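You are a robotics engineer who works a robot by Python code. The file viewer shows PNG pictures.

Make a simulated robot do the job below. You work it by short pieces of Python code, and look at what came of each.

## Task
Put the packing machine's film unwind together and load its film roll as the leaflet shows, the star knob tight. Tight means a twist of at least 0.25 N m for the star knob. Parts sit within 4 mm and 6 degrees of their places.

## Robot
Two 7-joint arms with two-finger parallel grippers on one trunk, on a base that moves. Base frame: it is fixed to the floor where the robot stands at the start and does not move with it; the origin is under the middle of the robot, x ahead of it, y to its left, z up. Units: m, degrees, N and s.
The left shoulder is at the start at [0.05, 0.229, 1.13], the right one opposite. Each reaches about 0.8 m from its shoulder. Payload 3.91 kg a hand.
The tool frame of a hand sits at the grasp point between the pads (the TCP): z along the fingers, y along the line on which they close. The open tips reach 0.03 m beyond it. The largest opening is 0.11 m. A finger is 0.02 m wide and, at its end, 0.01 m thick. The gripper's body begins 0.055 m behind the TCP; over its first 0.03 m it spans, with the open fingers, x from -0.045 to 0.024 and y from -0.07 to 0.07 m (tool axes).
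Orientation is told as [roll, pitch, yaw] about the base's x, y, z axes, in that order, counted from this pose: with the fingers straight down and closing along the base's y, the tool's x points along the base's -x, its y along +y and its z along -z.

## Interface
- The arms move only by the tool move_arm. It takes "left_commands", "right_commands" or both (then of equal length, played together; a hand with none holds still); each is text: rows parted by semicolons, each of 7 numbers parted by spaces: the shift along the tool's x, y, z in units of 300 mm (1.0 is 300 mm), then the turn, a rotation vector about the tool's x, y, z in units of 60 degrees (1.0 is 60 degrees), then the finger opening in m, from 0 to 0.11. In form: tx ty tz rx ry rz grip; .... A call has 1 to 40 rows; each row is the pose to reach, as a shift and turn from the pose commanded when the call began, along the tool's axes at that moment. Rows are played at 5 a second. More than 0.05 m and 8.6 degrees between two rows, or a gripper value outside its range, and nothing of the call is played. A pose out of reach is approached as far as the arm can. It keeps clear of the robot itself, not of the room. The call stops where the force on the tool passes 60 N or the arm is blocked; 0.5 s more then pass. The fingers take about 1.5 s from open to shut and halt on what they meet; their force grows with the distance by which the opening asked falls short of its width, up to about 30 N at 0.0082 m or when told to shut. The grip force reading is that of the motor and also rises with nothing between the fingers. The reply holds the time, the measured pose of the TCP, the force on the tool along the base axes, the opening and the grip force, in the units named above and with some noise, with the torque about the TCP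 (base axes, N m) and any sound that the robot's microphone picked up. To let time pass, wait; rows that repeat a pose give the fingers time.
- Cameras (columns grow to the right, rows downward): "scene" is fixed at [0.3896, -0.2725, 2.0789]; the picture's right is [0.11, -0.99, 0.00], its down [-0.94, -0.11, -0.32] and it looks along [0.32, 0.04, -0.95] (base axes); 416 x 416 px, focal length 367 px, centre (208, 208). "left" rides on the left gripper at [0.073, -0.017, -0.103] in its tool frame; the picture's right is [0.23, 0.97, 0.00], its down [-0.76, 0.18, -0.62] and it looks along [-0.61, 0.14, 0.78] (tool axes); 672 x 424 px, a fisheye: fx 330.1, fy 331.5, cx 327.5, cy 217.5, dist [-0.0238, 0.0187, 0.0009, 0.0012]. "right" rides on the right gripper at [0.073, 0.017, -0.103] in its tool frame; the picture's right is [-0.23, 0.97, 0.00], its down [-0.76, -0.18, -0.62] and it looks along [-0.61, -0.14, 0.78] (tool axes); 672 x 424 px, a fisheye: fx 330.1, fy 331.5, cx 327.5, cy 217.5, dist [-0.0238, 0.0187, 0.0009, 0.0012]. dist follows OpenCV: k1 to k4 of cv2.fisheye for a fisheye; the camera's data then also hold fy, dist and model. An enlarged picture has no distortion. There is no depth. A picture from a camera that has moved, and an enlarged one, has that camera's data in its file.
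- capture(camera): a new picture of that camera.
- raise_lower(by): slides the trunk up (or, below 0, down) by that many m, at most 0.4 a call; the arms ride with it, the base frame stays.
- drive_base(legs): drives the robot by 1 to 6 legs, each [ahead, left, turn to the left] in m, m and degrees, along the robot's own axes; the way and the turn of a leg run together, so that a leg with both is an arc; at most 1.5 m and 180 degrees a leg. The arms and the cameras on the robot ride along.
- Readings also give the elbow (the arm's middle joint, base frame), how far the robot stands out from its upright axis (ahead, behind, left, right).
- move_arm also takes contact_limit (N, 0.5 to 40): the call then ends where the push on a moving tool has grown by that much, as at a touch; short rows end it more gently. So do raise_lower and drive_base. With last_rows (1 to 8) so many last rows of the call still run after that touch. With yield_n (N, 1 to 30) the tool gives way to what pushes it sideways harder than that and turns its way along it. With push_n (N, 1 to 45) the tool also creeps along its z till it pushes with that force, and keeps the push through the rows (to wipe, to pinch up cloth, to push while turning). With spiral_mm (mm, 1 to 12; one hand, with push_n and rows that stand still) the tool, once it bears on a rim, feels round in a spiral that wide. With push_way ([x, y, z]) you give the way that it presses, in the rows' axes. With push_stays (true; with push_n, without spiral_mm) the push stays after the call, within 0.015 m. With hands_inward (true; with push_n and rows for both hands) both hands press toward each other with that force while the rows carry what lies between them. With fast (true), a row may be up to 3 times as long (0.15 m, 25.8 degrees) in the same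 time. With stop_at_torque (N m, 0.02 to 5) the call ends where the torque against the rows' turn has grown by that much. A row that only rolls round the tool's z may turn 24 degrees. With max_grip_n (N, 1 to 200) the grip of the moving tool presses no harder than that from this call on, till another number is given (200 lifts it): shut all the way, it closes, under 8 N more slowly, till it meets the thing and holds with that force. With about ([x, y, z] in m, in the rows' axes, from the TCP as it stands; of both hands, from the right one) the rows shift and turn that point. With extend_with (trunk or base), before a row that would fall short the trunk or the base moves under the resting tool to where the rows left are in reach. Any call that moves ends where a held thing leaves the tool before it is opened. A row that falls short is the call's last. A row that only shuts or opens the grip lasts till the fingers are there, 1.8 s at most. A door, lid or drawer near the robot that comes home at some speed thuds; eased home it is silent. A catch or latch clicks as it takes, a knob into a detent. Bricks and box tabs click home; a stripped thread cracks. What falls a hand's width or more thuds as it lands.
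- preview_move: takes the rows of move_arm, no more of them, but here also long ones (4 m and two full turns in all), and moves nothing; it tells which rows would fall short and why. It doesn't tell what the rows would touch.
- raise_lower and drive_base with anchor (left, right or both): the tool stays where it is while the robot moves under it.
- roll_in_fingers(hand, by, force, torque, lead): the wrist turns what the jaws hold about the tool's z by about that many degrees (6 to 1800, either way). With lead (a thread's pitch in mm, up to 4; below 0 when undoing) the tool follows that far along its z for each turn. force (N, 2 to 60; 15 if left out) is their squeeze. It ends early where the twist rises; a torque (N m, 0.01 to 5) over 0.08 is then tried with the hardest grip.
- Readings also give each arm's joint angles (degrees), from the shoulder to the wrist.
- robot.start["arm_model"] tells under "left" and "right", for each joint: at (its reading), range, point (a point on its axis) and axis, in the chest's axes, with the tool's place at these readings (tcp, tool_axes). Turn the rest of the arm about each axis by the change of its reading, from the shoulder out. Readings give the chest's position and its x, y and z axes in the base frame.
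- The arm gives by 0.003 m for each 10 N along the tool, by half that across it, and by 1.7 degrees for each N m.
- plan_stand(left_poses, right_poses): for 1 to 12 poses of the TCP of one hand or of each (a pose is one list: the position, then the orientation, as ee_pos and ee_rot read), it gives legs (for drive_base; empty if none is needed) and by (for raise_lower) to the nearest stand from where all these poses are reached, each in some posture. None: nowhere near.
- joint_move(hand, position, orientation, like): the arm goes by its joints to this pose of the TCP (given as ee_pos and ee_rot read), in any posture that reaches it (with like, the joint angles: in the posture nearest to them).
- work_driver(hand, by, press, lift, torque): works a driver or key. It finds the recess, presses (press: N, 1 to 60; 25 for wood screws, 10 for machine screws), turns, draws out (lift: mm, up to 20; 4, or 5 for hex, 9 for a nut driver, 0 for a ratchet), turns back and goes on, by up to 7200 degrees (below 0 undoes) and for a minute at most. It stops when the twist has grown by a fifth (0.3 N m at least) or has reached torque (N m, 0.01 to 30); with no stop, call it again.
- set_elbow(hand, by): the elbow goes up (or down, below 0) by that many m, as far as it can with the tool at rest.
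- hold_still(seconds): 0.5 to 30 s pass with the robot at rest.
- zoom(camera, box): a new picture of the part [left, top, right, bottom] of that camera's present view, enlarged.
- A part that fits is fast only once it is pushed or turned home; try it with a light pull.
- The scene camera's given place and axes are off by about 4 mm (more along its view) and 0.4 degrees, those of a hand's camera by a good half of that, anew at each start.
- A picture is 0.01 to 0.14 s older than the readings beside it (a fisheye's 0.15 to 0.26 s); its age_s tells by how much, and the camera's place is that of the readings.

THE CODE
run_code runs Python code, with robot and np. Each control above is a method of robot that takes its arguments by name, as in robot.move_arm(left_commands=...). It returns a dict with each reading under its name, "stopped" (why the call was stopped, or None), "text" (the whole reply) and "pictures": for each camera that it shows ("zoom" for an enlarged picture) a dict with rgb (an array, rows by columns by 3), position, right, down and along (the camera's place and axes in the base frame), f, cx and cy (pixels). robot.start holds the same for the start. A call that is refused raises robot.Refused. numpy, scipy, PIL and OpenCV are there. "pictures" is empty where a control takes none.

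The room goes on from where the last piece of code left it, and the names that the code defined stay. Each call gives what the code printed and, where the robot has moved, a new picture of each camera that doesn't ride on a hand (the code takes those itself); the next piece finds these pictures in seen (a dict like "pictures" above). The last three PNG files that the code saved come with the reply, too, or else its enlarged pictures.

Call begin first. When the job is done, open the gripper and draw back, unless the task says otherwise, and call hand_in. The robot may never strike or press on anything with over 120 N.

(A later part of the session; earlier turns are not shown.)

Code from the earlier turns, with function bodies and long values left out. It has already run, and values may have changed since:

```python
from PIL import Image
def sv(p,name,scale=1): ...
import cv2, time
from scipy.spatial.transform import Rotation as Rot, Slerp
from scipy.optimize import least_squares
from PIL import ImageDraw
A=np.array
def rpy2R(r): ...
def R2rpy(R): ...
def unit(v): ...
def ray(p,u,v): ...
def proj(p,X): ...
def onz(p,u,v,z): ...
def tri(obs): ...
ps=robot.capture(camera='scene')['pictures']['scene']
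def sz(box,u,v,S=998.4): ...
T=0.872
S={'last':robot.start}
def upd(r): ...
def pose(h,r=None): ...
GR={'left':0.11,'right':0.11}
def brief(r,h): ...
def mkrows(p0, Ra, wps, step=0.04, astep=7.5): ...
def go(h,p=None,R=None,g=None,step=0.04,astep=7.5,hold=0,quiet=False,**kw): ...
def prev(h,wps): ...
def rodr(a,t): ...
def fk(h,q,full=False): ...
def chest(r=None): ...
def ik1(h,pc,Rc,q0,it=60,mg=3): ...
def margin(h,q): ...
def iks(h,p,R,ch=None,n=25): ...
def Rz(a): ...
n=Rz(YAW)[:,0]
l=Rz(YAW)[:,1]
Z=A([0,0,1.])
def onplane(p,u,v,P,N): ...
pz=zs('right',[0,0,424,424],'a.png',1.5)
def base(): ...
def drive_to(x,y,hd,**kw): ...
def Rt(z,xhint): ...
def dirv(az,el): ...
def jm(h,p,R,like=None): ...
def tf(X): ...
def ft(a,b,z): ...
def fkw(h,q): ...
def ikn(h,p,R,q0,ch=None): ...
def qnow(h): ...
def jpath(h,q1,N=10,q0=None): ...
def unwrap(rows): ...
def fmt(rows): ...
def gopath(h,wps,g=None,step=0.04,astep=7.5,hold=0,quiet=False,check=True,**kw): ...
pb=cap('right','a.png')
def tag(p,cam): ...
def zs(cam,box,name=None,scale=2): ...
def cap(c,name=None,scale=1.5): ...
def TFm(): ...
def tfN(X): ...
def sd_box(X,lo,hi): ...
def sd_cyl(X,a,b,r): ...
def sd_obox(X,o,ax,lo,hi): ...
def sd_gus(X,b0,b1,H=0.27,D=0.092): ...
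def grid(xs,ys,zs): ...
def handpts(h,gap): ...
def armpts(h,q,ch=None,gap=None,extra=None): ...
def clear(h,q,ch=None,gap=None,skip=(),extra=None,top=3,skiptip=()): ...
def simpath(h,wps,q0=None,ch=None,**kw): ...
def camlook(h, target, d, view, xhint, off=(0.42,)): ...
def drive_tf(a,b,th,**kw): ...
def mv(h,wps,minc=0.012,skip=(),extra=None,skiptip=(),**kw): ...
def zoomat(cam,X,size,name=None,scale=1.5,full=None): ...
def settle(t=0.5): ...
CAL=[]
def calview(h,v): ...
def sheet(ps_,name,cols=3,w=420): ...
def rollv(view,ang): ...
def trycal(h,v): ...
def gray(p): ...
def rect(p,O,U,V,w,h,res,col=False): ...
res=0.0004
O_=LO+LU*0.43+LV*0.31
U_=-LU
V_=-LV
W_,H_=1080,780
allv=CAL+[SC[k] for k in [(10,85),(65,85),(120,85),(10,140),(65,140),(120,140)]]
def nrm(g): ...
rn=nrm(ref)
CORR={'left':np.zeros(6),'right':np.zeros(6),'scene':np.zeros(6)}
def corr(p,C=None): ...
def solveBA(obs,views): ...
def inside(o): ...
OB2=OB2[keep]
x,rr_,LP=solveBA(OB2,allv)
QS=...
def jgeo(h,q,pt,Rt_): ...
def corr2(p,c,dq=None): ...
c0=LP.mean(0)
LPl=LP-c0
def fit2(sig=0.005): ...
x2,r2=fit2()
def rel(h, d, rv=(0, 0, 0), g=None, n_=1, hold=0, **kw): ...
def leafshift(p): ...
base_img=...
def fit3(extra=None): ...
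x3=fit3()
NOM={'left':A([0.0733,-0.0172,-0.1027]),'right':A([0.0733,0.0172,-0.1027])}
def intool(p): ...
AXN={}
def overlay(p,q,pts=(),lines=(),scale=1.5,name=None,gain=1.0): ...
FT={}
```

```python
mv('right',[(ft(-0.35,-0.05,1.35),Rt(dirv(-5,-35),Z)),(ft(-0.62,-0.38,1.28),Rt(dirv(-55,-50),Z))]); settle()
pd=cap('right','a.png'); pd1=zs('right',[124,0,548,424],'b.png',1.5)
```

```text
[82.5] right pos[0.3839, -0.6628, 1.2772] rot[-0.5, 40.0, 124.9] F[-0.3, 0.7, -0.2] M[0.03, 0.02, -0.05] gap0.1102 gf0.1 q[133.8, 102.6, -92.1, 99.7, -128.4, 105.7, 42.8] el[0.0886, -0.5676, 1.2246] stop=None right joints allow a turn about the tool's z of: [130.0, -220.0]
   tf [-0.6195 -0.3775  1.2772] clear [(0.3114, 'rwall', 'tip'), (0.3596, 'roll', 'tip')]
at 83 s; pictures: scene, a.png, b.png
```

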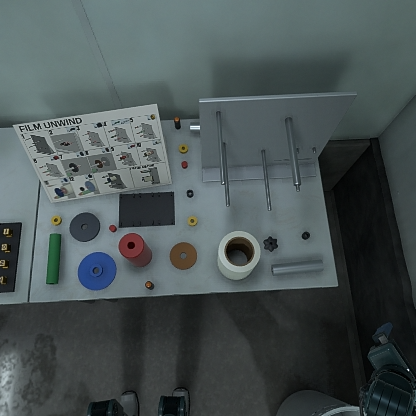

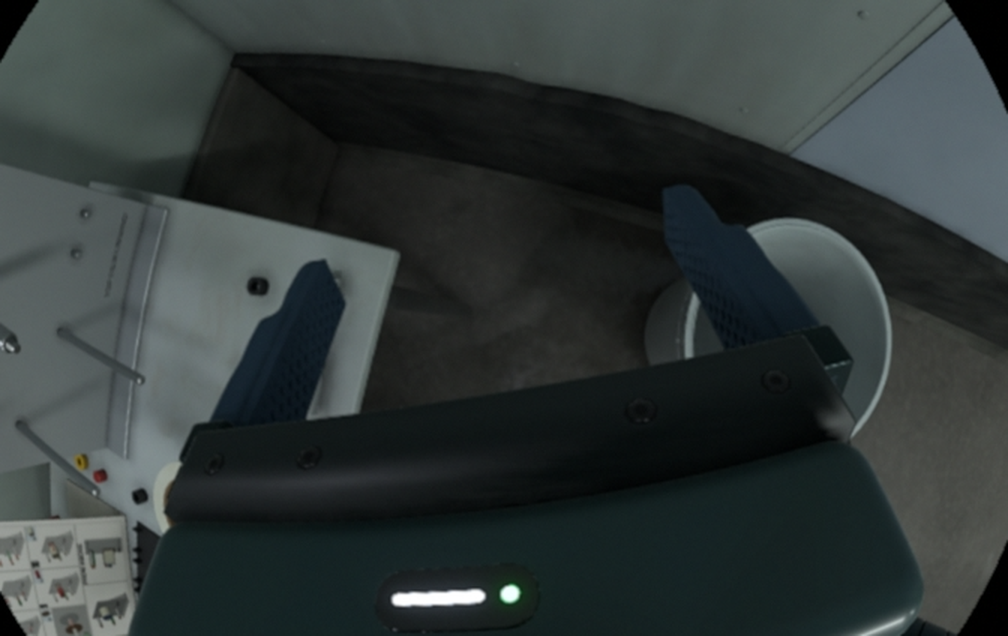

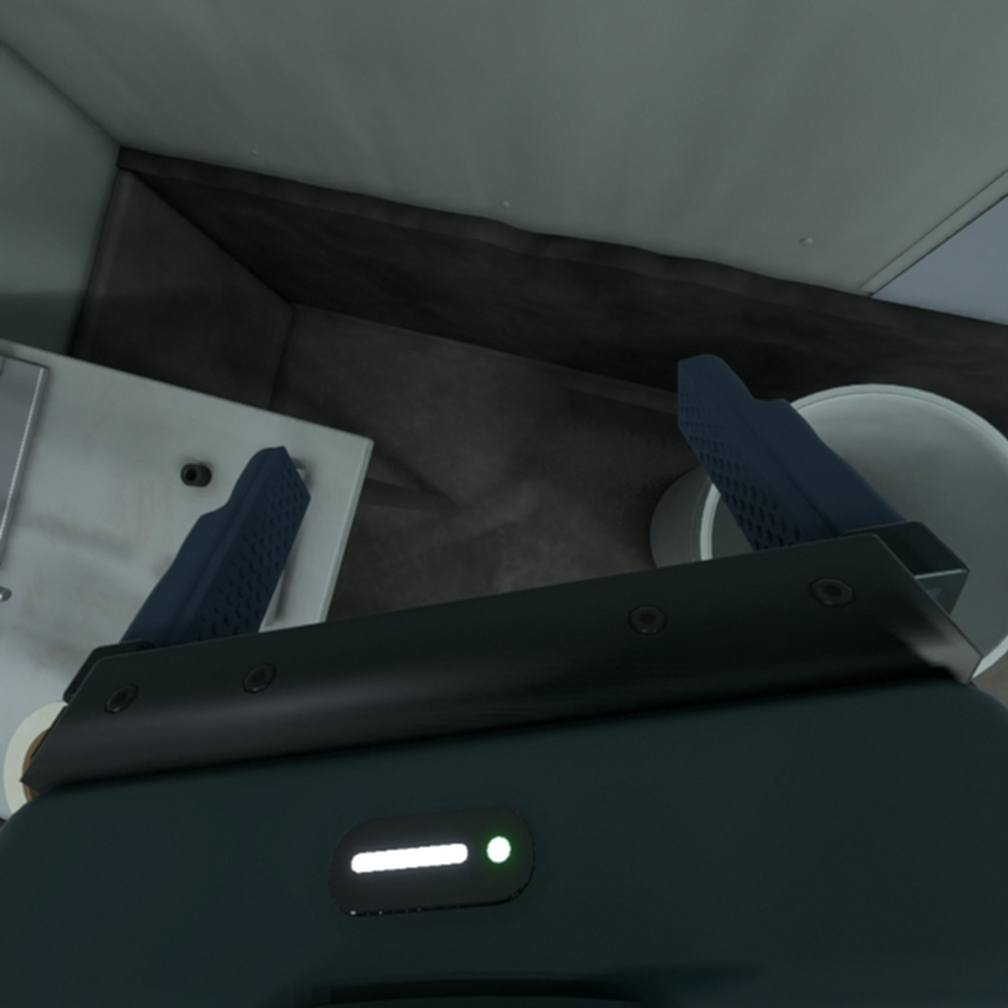

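```python
pz['cam']='right'; 
ob=[(pd,790,218),(pd,891,330),(pd,860,425),(pd,685,345),(pd,750,226),(pd,860,255),(pz,327,275),(pz,175,96),(pz,132,150),(pz,285,335),(pz,270,155),(pz,185,275),(ps,330*1.5,407*1.5),(ps,312*1.5,414*1.5),(ps,362*1.5,409.5*1.5)]
def f(x): return [np.linalg.norm(tf(onz(p,u/1.5,v/1.5,x[2]))[:2]-x[:2])-x[3] for p,u,v in ob]
s=least_squares(f,[-1,-0.45,0.7,0.2]); print('drum',s.x,s.fun)
for uv in [(340,143),(660,222)]: print('wall foot',tf(onz(corr(pd),uv[0]/1.5,uv[1]/1.5,0)))
print('table corner',tf(onz(corr(pd),400/1.5,251/1.5,T)),tf(onz(corr(pd),91/1.5,183/1.5,T)),'leg',tf(onz(corr(pd),470/1.5,310/1.5,0)))
for uv,vv in [((232,55),(607,167))]: X,e=tri([(pd,uv[0]/1.5,uv[1]/1.5),(pb,vv[0]/1.5,vv[1]/1.5)]); print(tf(X),e)
R=Rt(dirv(-120,-10),Z); p=ft(-0.62,0.58,1.2)
o=iks('left',p,R,n=40)
for x in o[:6]: print(round(x[0],1),x[1].round(),tf(x[2]))
print(qnow('left'))
```

```text
drum [-1.0362 -0.4677  0.6125  0.2132] [ 0.0012 -0.0012 -0.0074 -0.0025  0.0019 -0.0029 -0.0001  0.0016  0.0017 -0.005   0.0019  0.0085  0.0013  0.0106 -0.0097]
wall foot [ 0.2178 -0.7763  0.    ]
wall foot [-0.8291 -0.7552  0.    ]
table corner [-0.4355 -0.4138  0.872 ] [ 0.2094 -0.4097  0.872 ] leg [-0.3613 -0.3597  0.    ]
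[ 0.2382 -0.7919  0.5982] [1.1, 1.1]
13.1 [ -44.  112.   28.  102.   -3.  102. -114.] [-0.77    0.8139  1.3354]
11.7 [ -34.  134.    1.  102.   10.  103. -137.] [-0.7329  0.7551  1.4228]
11.2 [ 124.   73. -136.  102.   -7.  103. -107.] [-0.777   0.823   1.3039]
11.0 [ 94.  77. -99. 102. -12. 104. -98.] [-0.7827  0.8284  1.2602]
9.3 [ 63.  76. -63. 102. -16. 106. -91.] [-0.7845  0.827   1.224 ]
5.6 [ 129.   72. -141.  102.   -6.  102. -109.] [-0.7751  0.8208  1.3133]
[ 112.5   62.7  -98.7   89.2 -124.4   51.2   49.4]
at 83 s; pictures: none, as the robot has not moved
```

```python
def jgo(h,q1,N=12,**kw):
    wp=jpath(h,q1,N); return mv(h,[(w[0],w[1]) for w in wp],**kw)
jgo('left',[94,77,-99,102,-12,104,-98]); settle()
pe=cap('left','a.png'); pe1=zs('left',[124,0,548,424],'b.png',1.5); print(S['last']['chest position'],base())
```

```text
[89.4] left pos[0.2277, 0.2856, 1.2011] rot[0.8, 79.8, 60.2] F[-0.4, 0.7, 0.5] M[0.02, -0.01, 0.03] gap0.1101 gf0.1 q[84.9, 77.3, -88.8, 101.1, -13.4, 105.5, -96.4] el[0.0294, 0.4978, 1.2557] stop=None left joints allow a turn about the tool's z of: [80.0, -280.0]
   tf [-0.6213  0.5837  1.2011] clear [(0.3071, 'table', 'wrist'), (0.3341, 'green', 'body')]
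[-0.0185, -0.0425, 1.2606] [-0.0157 -0.0432  9.5   ]
at 90 s; pictures: scene, a.png, b.png
```

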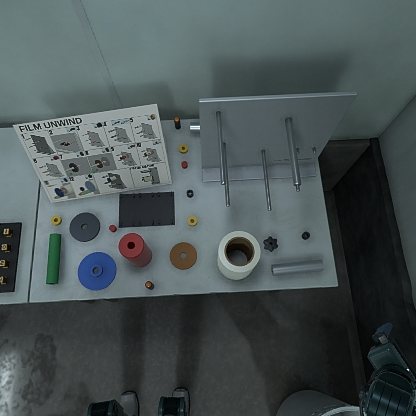

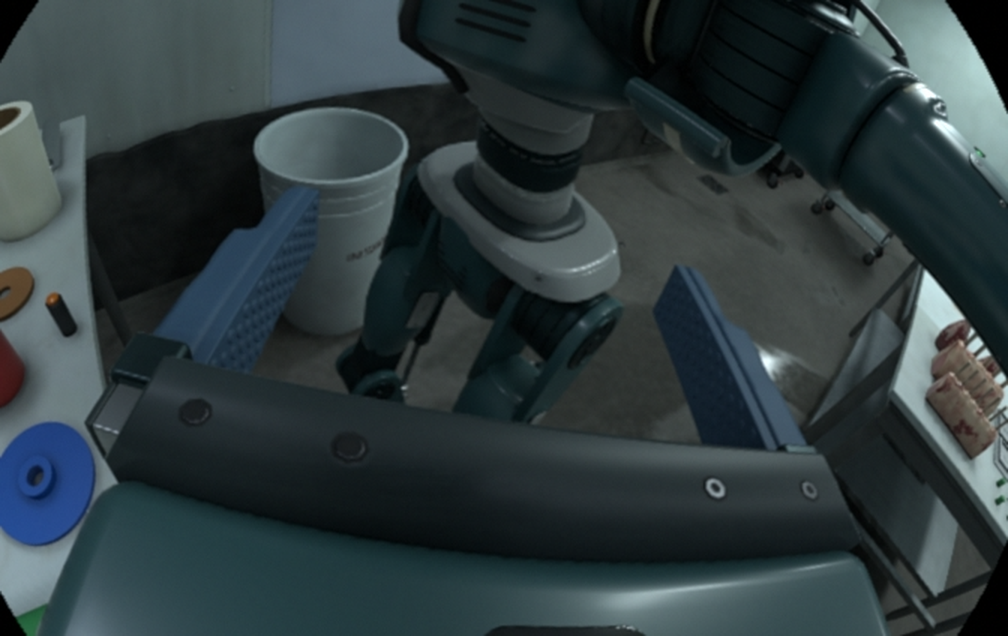

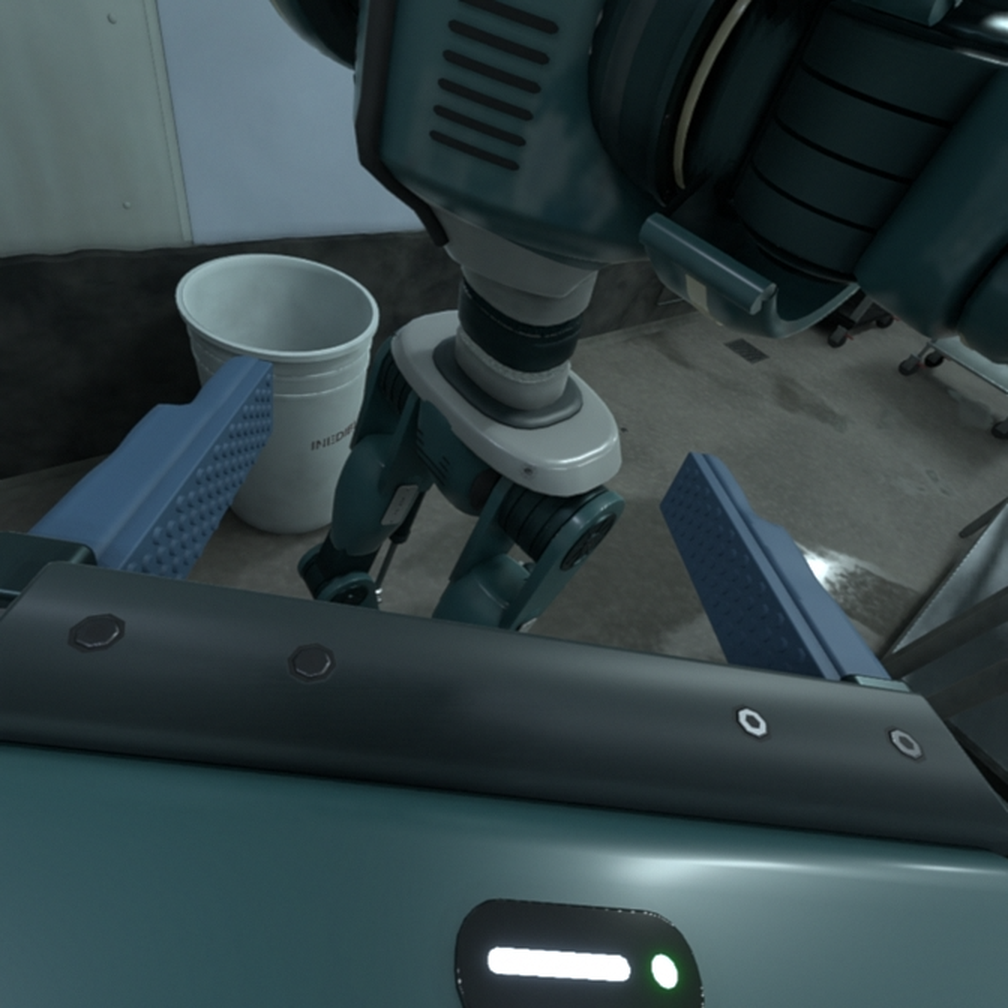

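```python
che=A(S['last']['chest position'])
mv('left',(ft(-0.63,0.60,1.03),Rt(dirv(-122,5),Z))); settle()
pf1=zs('left',[124,0,548,424],'b.png',1.5); print(S['last']['chest position'],base()); chf=A(S['last']['chest position'])
pf=cap('left','a.png')
```

```text
[92.0] left pos[0.2178, 0.2984, 1.0284] rot[-179.1, 84.9, -121.4] F[1.0, 0.7, -1.0] M[-0.03, -0.02, -0.03] gap0.1101 gf0.1 q[64.9, 64.4, -103.0, 81.0, -15.8, 110.5, -127.5] el[0.0814, 0.4819, 1.1941] stop=None left joints allow a turn about the tool's z of: [50.0, -310.0]
   tf [-0.629   0.5979  1.0284] clear [(0.1059, 'table', 'wrist'), (0.2053, 'green', 'body')]
[-0.018, -0.0424, 1.2618] [-0.0157 -0.0432  9.5   ]
at 92 s; pictures: scene, b.png, a.png
```

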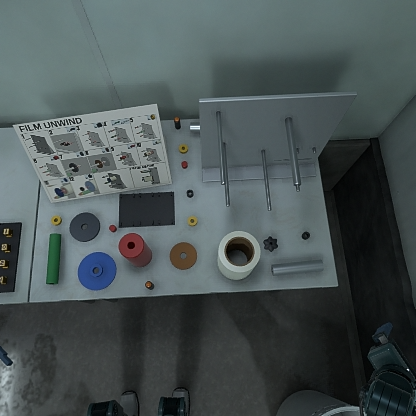

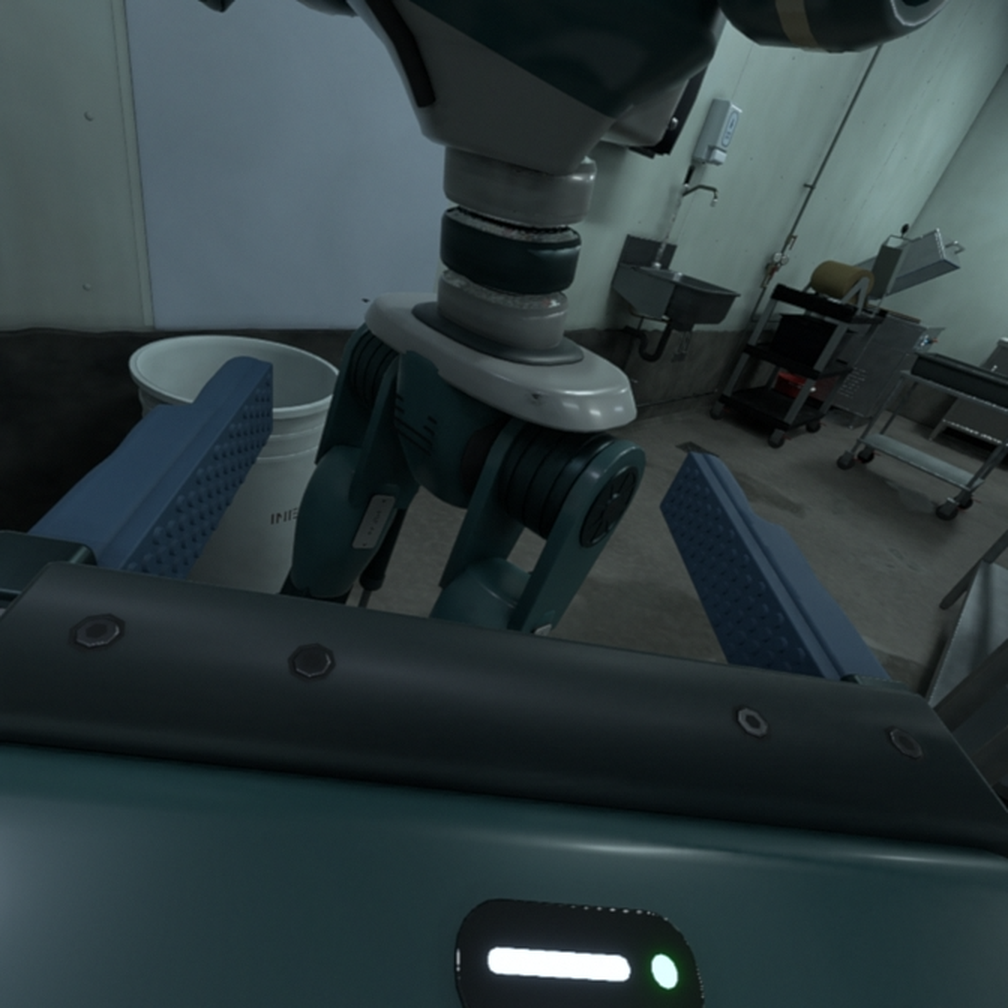

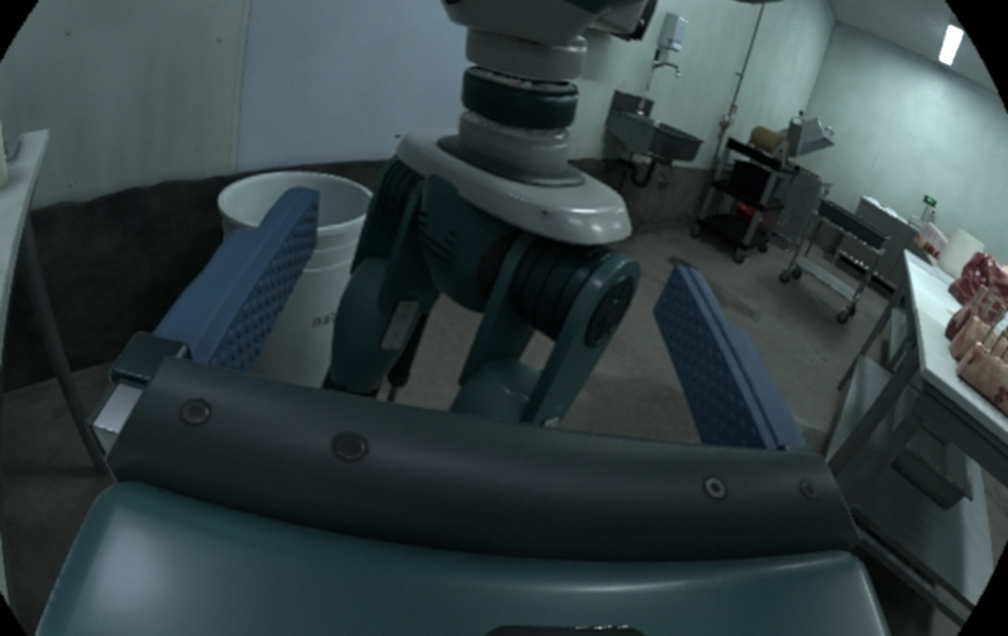

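```python
cp,cR=chest()
def body(X): return cR.T@(A(X)-cp)
N_=unit((cp-pf1['position'])*A([1,1,0])); 
for k,uv in {'waistL top':(445,150),'waistR top':(597,170),'waistL bot':(438,305),'waistR bot':(566,335),'dark L':(440,240),'dark R':(580,258),'chest L':(415,115),'chestL2':(355,10)}.items():
    X=body(onplane(pf1,uv[0]/1.5,uv[1]/1.5,cp,N_)); print(k,X,np.hypot(*X[:2]).round(3))
for k,(a_,b_) in {'screw':((527,469),(535,397)),'hipC':((588,541),(608,505)),'chest front low':((440,243),(428,104)),'captip':((617,470),(634,412)),'crotch top':((425,402),(412,352))}.items():
    X,e=tri([(pe1,a_[0]/1.5,a_[1]/1.5),(pf1,b_[0]/1.5,b_[1]/1.5)]); print(k,body(X),e)
for k,uv,yy in [('chestfront',(358,150),0),('chestfront2',(375,170),0),('shoulderlow',(785,335),0.229),('rknee',(300,565),-0.135)]:
    print(k,body(onplane(pe1,uv[0]/1.5,uv[1]/1.5,cp+cR[:,1]*yy,cR[:,1])))
print('backpack',body(onplane(pf1,670/1.5,152/1.5,cp-cR[:,0]*0.29,cR[:,0])))
print('shoulder low',body(onplane(pf1,830/1.5,52/1.5,cp+cR[:,1]*0.229,cR[:,1])))
print('table thick',tf(onplane(pf,48/1.5,130/1.5,ft(0,-0.414,0),l)),tf(onplane(pf,38/1.5,175/1.5,ft(-0.436,0,0),n)))
zs('left',[0,60,200,260],'a.png',1.5);
```

```text
waistL top [ 0.0341 -0.0349 -0.1666] 0.049
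waistR top [-0.0512  0.0524 -0.1522] 0.073
waistL bot [ 0.0225 -0.023  -0.283 ] 0.032
waistR bot [-0.0626  0.064  -0.2812] 0.089
dark L [ 0.0283 -0.029  -0.2305] 0.041
dark R [-0.0566  0.0579 -0.2163] 0.081
chest L [ 0.0532 -0.0544 -0.1497] 0.076
chestL2 [ 0.0898 -0.0918 -0.0994] 0.128
screw [ 0.0301  0.1159 -0.3118] [1.3, 1.3]
hipC [-0.0424  0.178  -0.3968] [0.8, 0.8]
chest front low [ 0.0914  0.0049 -0.1449] [1.9, 1.9]
captip [-0.0676  0.1546 -0.3183] [0.7, 0.7]
crotch top [ 0.0537 -0.0174 -0.3234] [3.9, 3.9]
chestfront [ 0.1658  0.     -0.0857]
chestfront2 [ 0.1527  0.     -0.0967]
shoulderlow [-0.0157  0.229  -0.1067]
rknee [ 0.1456 -0.135  -0.7024]
backpack [-0.29   -0.0323 -0.1096]
shoulder low [ 0.0405  0.229  -0.0914]
table thick [-0.4319 -0.414   0.8745] [-0.436  -0.1445  0.8636]
at 92 s; pictures: a.png
```

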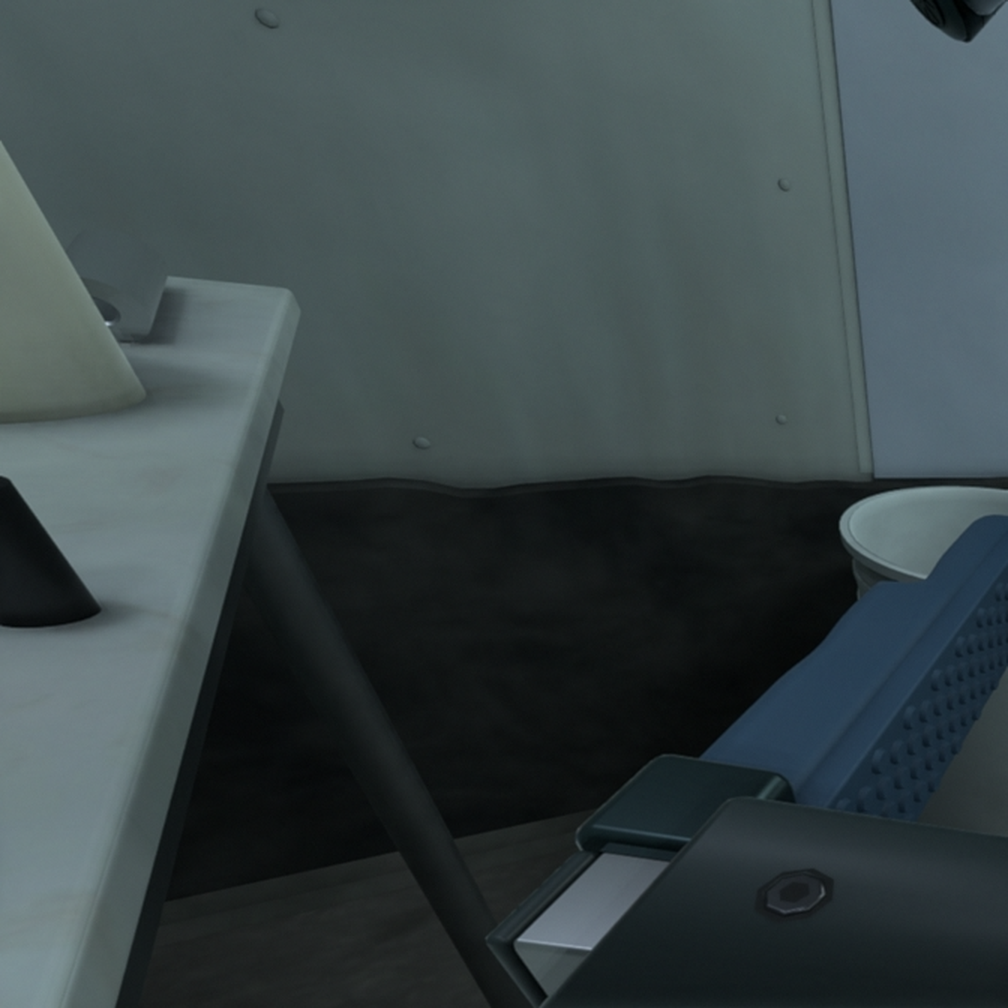

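```python
def rb(x,y,z):
    b=base(); return A([b[0],b[1],0])+Rz(b[2])@A([x,y,0])+A([0,0,z])
def hdg(): return base()[2]
jgo('left',[115,55,-97,95,-115,60,40])
mv('right',[(ft(-0.42,-0.1,1.40),Rt(dirv(-5,-35),Z))])
mv('left',[(rb(0.50,0.30,1.42),Rt(dirv(9,-35),Z))])
drive_tf(-0.63,0.03,0)
R=Rt(dirv(9,-45),Z)
print(simpath('right',[(ft(0.10,-0.2,1.40),R)]),simpath('left',[(ft(0.10,0.2,1.36),R)]))
```

```text
[100.1] left pos[0.5452, 0.3586, 1.3084] rot[-13.1, 56.4, 174.9] F[-0.9, 0.5, 0.6] M[0.0, -0.01, 0.01] gap0.1101 gf0.1 q[125.3, 53.2, -110.8, 94.0, -110.0, 54.3, 42.0] el[0.117, 0.452, 1.3661] stop=None left joints allow a turn about the tool's z of: [220.0, -130.0]
   tf [-0.2962  0.6047  1.3084] clear [(0.3394, 'leaf', 'tip'), (0.3739, 'green', 'tip')]
[102.7] right pos[0.5399, -0.3606, 1.3992] rot[0.0, 54.7, 174.8] F[0.2, 0.1, -0.1] M[0.0, 0.0, 0.0] gap0.1102 gf0.1 q[131.6, 69.7, -91.6, 102.4, -107.1, 85.0, 43.7] el[0.2131, -0.5236, 1.3416] stop=None right joints allow a turn about the tool's z of: [130.0, -210.0]
   tf [-0.417  -0.1043  1.3992] clear [(0.2216, 's1', 'tip'), (0.2839, 'main', 'tip')]
[104.3] left pos[0.4281, 0.3344, 1.42] rot[0.4, 54.8, -170.8] F[0.0, 0.6, -0.2] M[-0.02, 0.0, 0.0] gap0.1101 gf0.1 q[142.2, 59.7, -102.6, 103.2, -94.2, 75.4, 43.8] el[0.0563, 0.4642, 1.3904] stop=None left joints allow a turn about the tool's z of: [210.0, -120.0]
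   tf [-0.4156  0.5996  1.42  ] clear [(0.4647, 'core', 'tip'), (0.4914, 'green', 'tip')]
base [0.3135, -0.2526, 10.2] None [0.544, 0.295, 0.552, 0.575] [0.3166, -0.2543, 1.2573]
[107.1] right pos[0.8803, -0.5664, 1.399] rot[-0.2, 54.6, 175.7] F[0.7, -1.0, 0.3] M[0.03, 0.0, 0.02] gap0.1102 gf0.2 q[131.6, 69.5, -91.5, 102.2, -107.0, 85.2, 43.6] el[0.5506, -0.7338, 1.3418] stop=None
{'ok': True, 'worst': (0.0827, 'wall', 'tip'), 'margin': 28.4, 'q': array([118.,  17., -90.,  30., -95.,  73.,  16.])} {'ok': True, 'worst': (0.0827, 'wall', 'tip'), 'margin': 29.4, 'q': array([ 117.,    9., -102.,   35.,  -87.,   67.,   26.])}
at 107 s; pictures: scene
```

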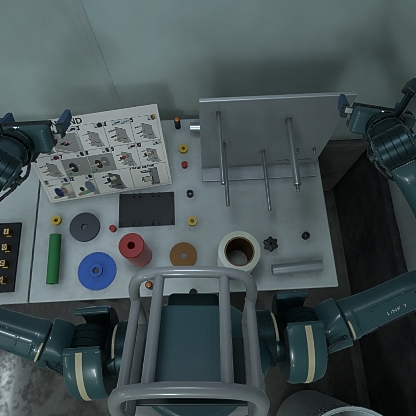

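```python
mv('right',(ft(0.09,-0.2,1.41),R)); mv('left',(ft(0.09,0.17,1.33),R)); settle()
ph=cap('right'); pi_=cap('left')
ph1=zoomat('right',ft(0.12,-0.19,T),330,'a.png',full=ph); pi1=zoomat('left',ft(0.12,0.13,T),330,'b.png',full=pi_)
ph2=zoomat('right',ft(0.146,-0.17,T),110,'c.png',full=ph)
```

```text
[109.1] right pos[1.0542, -0.3722, 1.4108] rot[0.2, 45.2, -171.3] F[0.1, 0.1, -0.5] M[0.03, 0.0, -0.02] gap0.1102 gf0.0 q[118.9, 18.1, -90.0, 33.7, -95.9, 74.9, 17.8] el[0.6794, -0.4993, 1.3989] stop=None right joints allow a turn about the tool's z of: [150.0, -190.0]
   tf [ 0.0888 -0.1984  1.4108] clear [(0.0938, 'wall', 'tip'), (0.133, 'plate', 'tip')]
[111.2] left pos[0.9963, -0.0062, 1.3304] rot[0.0, 45.1, -171.0] F[-0.5, -0.1, -0.9] M[0.03, 0.04, -0.01] gap0.1101 gf0.1 q[116.3, 10.9, -102.8, 44.8, -91.0, 65.0, 34.9] el[0.5878, 0.067, 1.3881] stop=None left joints allow a turn about the tool's z of: [200.0, -130.0]
   tf [0.0904 0.1721 1.3304] clear [(0.0927, 'wall', 'tip'), (0.1281, 'plate', 'finger')]
at 112 s; pictures: scene, a.png, b.png, c.png
```

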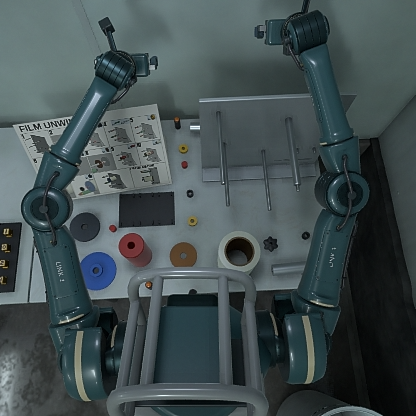

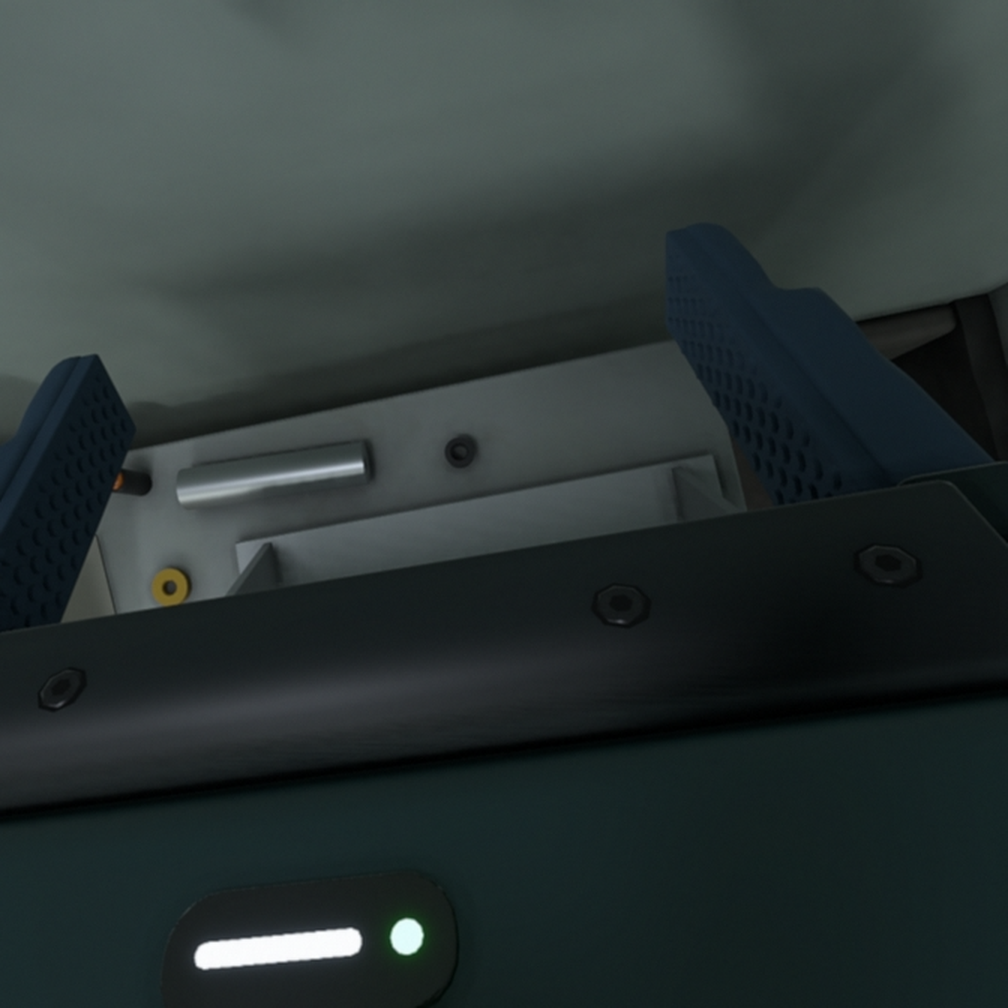

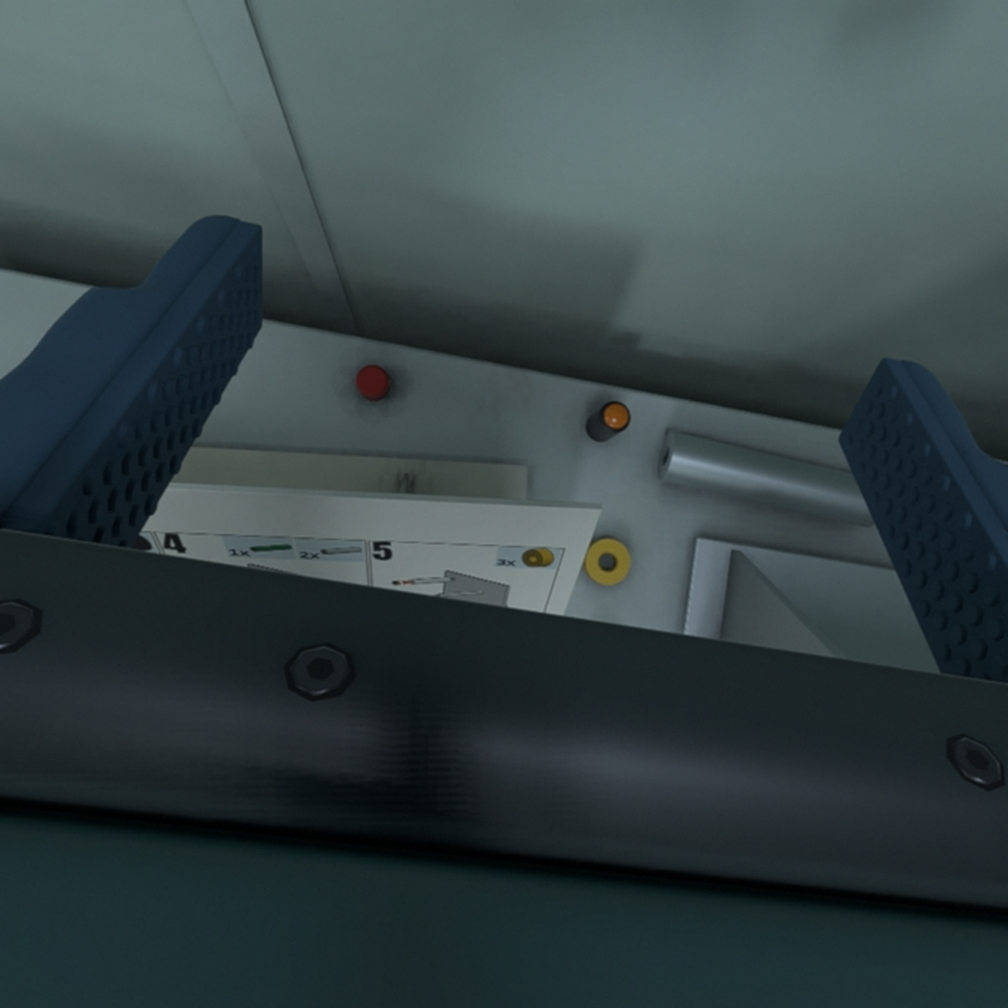

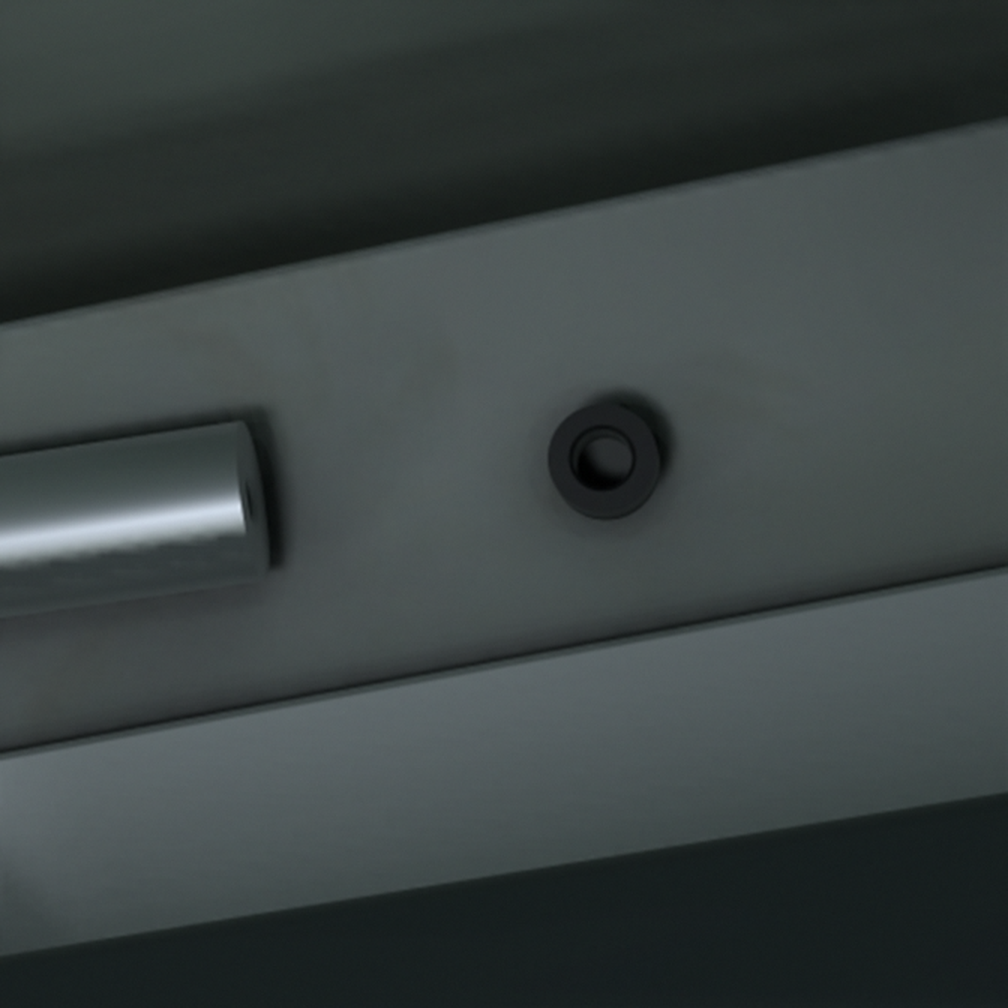

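```python
mv('left',(ft(0.07,0.20,1.27),Rt(dirv(-45,-15),Z)))
mv('right',[(ft(0.02,-0.45,1.41),Rt(dirv(20,-35),Z)),(ft(0.08,-0.50,1.26),Rt(dirv(55,-15),Z))]); settle()
pj=cap('left'); pk=cap('right')
pj1=zoomat('left',ft(0.08,-0.1,1.0),330,'a.png',full=pj); pk1=zoomat('right',ft(0.10,-0.25,1.0),330,'b.png',full=pk); sv(pj,'c.png',1.5)
```

```text
[113.9] left pos[0.9712, 0.016, 1.2702] rot[0.5, 74.8, 135.4] F[-0.8, 0.3, 0.0] M[0.0, 0.0, -0.01] gap0.1101 gf0.0 q[85.4, 34.8, -66.7, 59.9, -55.9, 45.0, -47.8] el[0.5533, 0.1872, 1.2422] stop=None left joints allow a turn about the tool's z of: [130.0, -270.0]
   tf [0.0692 0.198  1.2702] clear [(0.0717, 'wall', 'tip'), (0.1125, 'leaf', 'plug')]
CLEAR? {'ok': False, 'worst': (-0.0079, 'plate', 'tip'), 'margin': 3.0, 'q': array([ 94.,  42., -29.,   5., -79.,  83., -82.])}
Traceback (most recent call last):
  File "code44", line 3, in <module>
    mv('right',[(ft(0.02,-0.45,1.41),Rt(dirv(20,-35),Z)),(ft(0.08,-0.50,1.26),Rt(dirv(55,-15),Z))]); settle()
    ~~^^^^^^^^^^^^^^^^^^^^^^^^^^^^^^^^^^^^^^^^^^^^^^^^^^^^^^^^^^^^^^^^^^^^^^^^^^^^^^^^^^^^^^^^^^^^^
  File "code27", line 5, in mv
    if s['worst'][0]<minc: print('CLEAR?',s); raise RuntimeError('clearance')
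                                              ^^^^^^^^^^^^^^^^^^^^^^^^^^^^^^^
RuntimeError: clearance
at 114 s; pictures: scene
```

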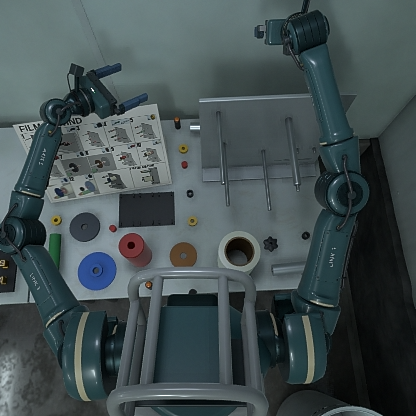

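```python
mv('right',[(ft(0.08,-0.36,1.40),Rt(dirv(35,-35),Z))]); settle()
pj=cap('left'); pk=cap('right')
pj1=zoomat('left',ft(0.08,-0.1,1.0),330,'a.png',full=pj); pk1=zoomat('right',ft(0.10,-0.15,0.95),330,'b.png',full=pk); sv(pj,'c.png',1.5)
```

```text
PREVIEW: right hand would fall short: row 5 (row 5: the arm is stretched; short by 0.011 m and 2.0 degrees; no clear posture reaches the last pose from here; it does with the base 0.1 m ahead and 0.0 to the left; it does with the tool turned by [17.0, -25.0, 0.0] degrees about the base axes; with extend_with the robot looks for a place from which the rows are in reach)
Traceback (most recent call last):
  File "code45", line 2, in <module>
    mv('right',[(ft(0.08,-0.36,1.40),Rt(dirv(35,-35),Z))]); settle()
    ~~^^^^^^^^^^^^^^^^^^^^^^^^^^^^^^^^^^^^^^^^^^^^^^^^^^^^
  File "code27", line 6, in mv
    r=gopath(h,wps,**kw)
  File "code22", line 18, in gopath
    if 'would fall short' in t: print('PREVIEW:',t); raise RuntimeError('short')
                                                     ^^^^^^^^^^^^^^^^^^^^^^^^^^^
RuntimeError: short
at 114 s; pictures: scene
```

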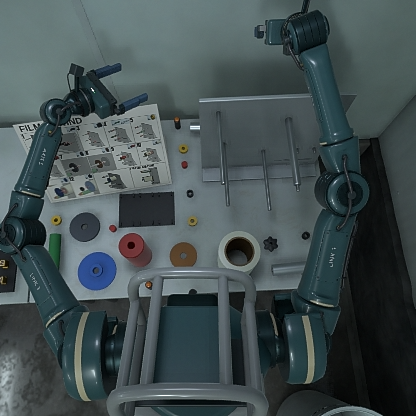

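```python
mv('right',[(ft(0.06,-0.30,1.39),Rt(dirv(40,-32),Z))]); settle()
pj=cap('left'); pk=cap('right')
pj1=zoomat('left',ft(0.08,-0.1,1.0),330,'a.png',full=pj); pk1=zoomat('right',ft(0.12,0.0,0.95),300,'b.png',full=pk); sv(pj,'c.png',1.5)
```

```text
[115.7] right pos[1.0461, -0.4771, 1.3912] rot[-0.3, 57.9, -140.1] F[-0.4, 0.5, -0.6] M[0.01, 0.01, 0.01] gap0.1102 gf0.0 q[109.1, 42.2, -73.6, 45.5, -76.0, 67.9, -25.0] el[0.6618, -0.6197, 1.3421] stop=None right joints allow a turn about the tool's z of: [200.0, -140.0]
   tf [ 0.0639 -0.3007  1.3912] clear [(0.0901, 'wall', 'tip'), (0.0908, 'plate', 'tip')]
at 116 s; pictures: scene, a.png, b.png, c.png
```

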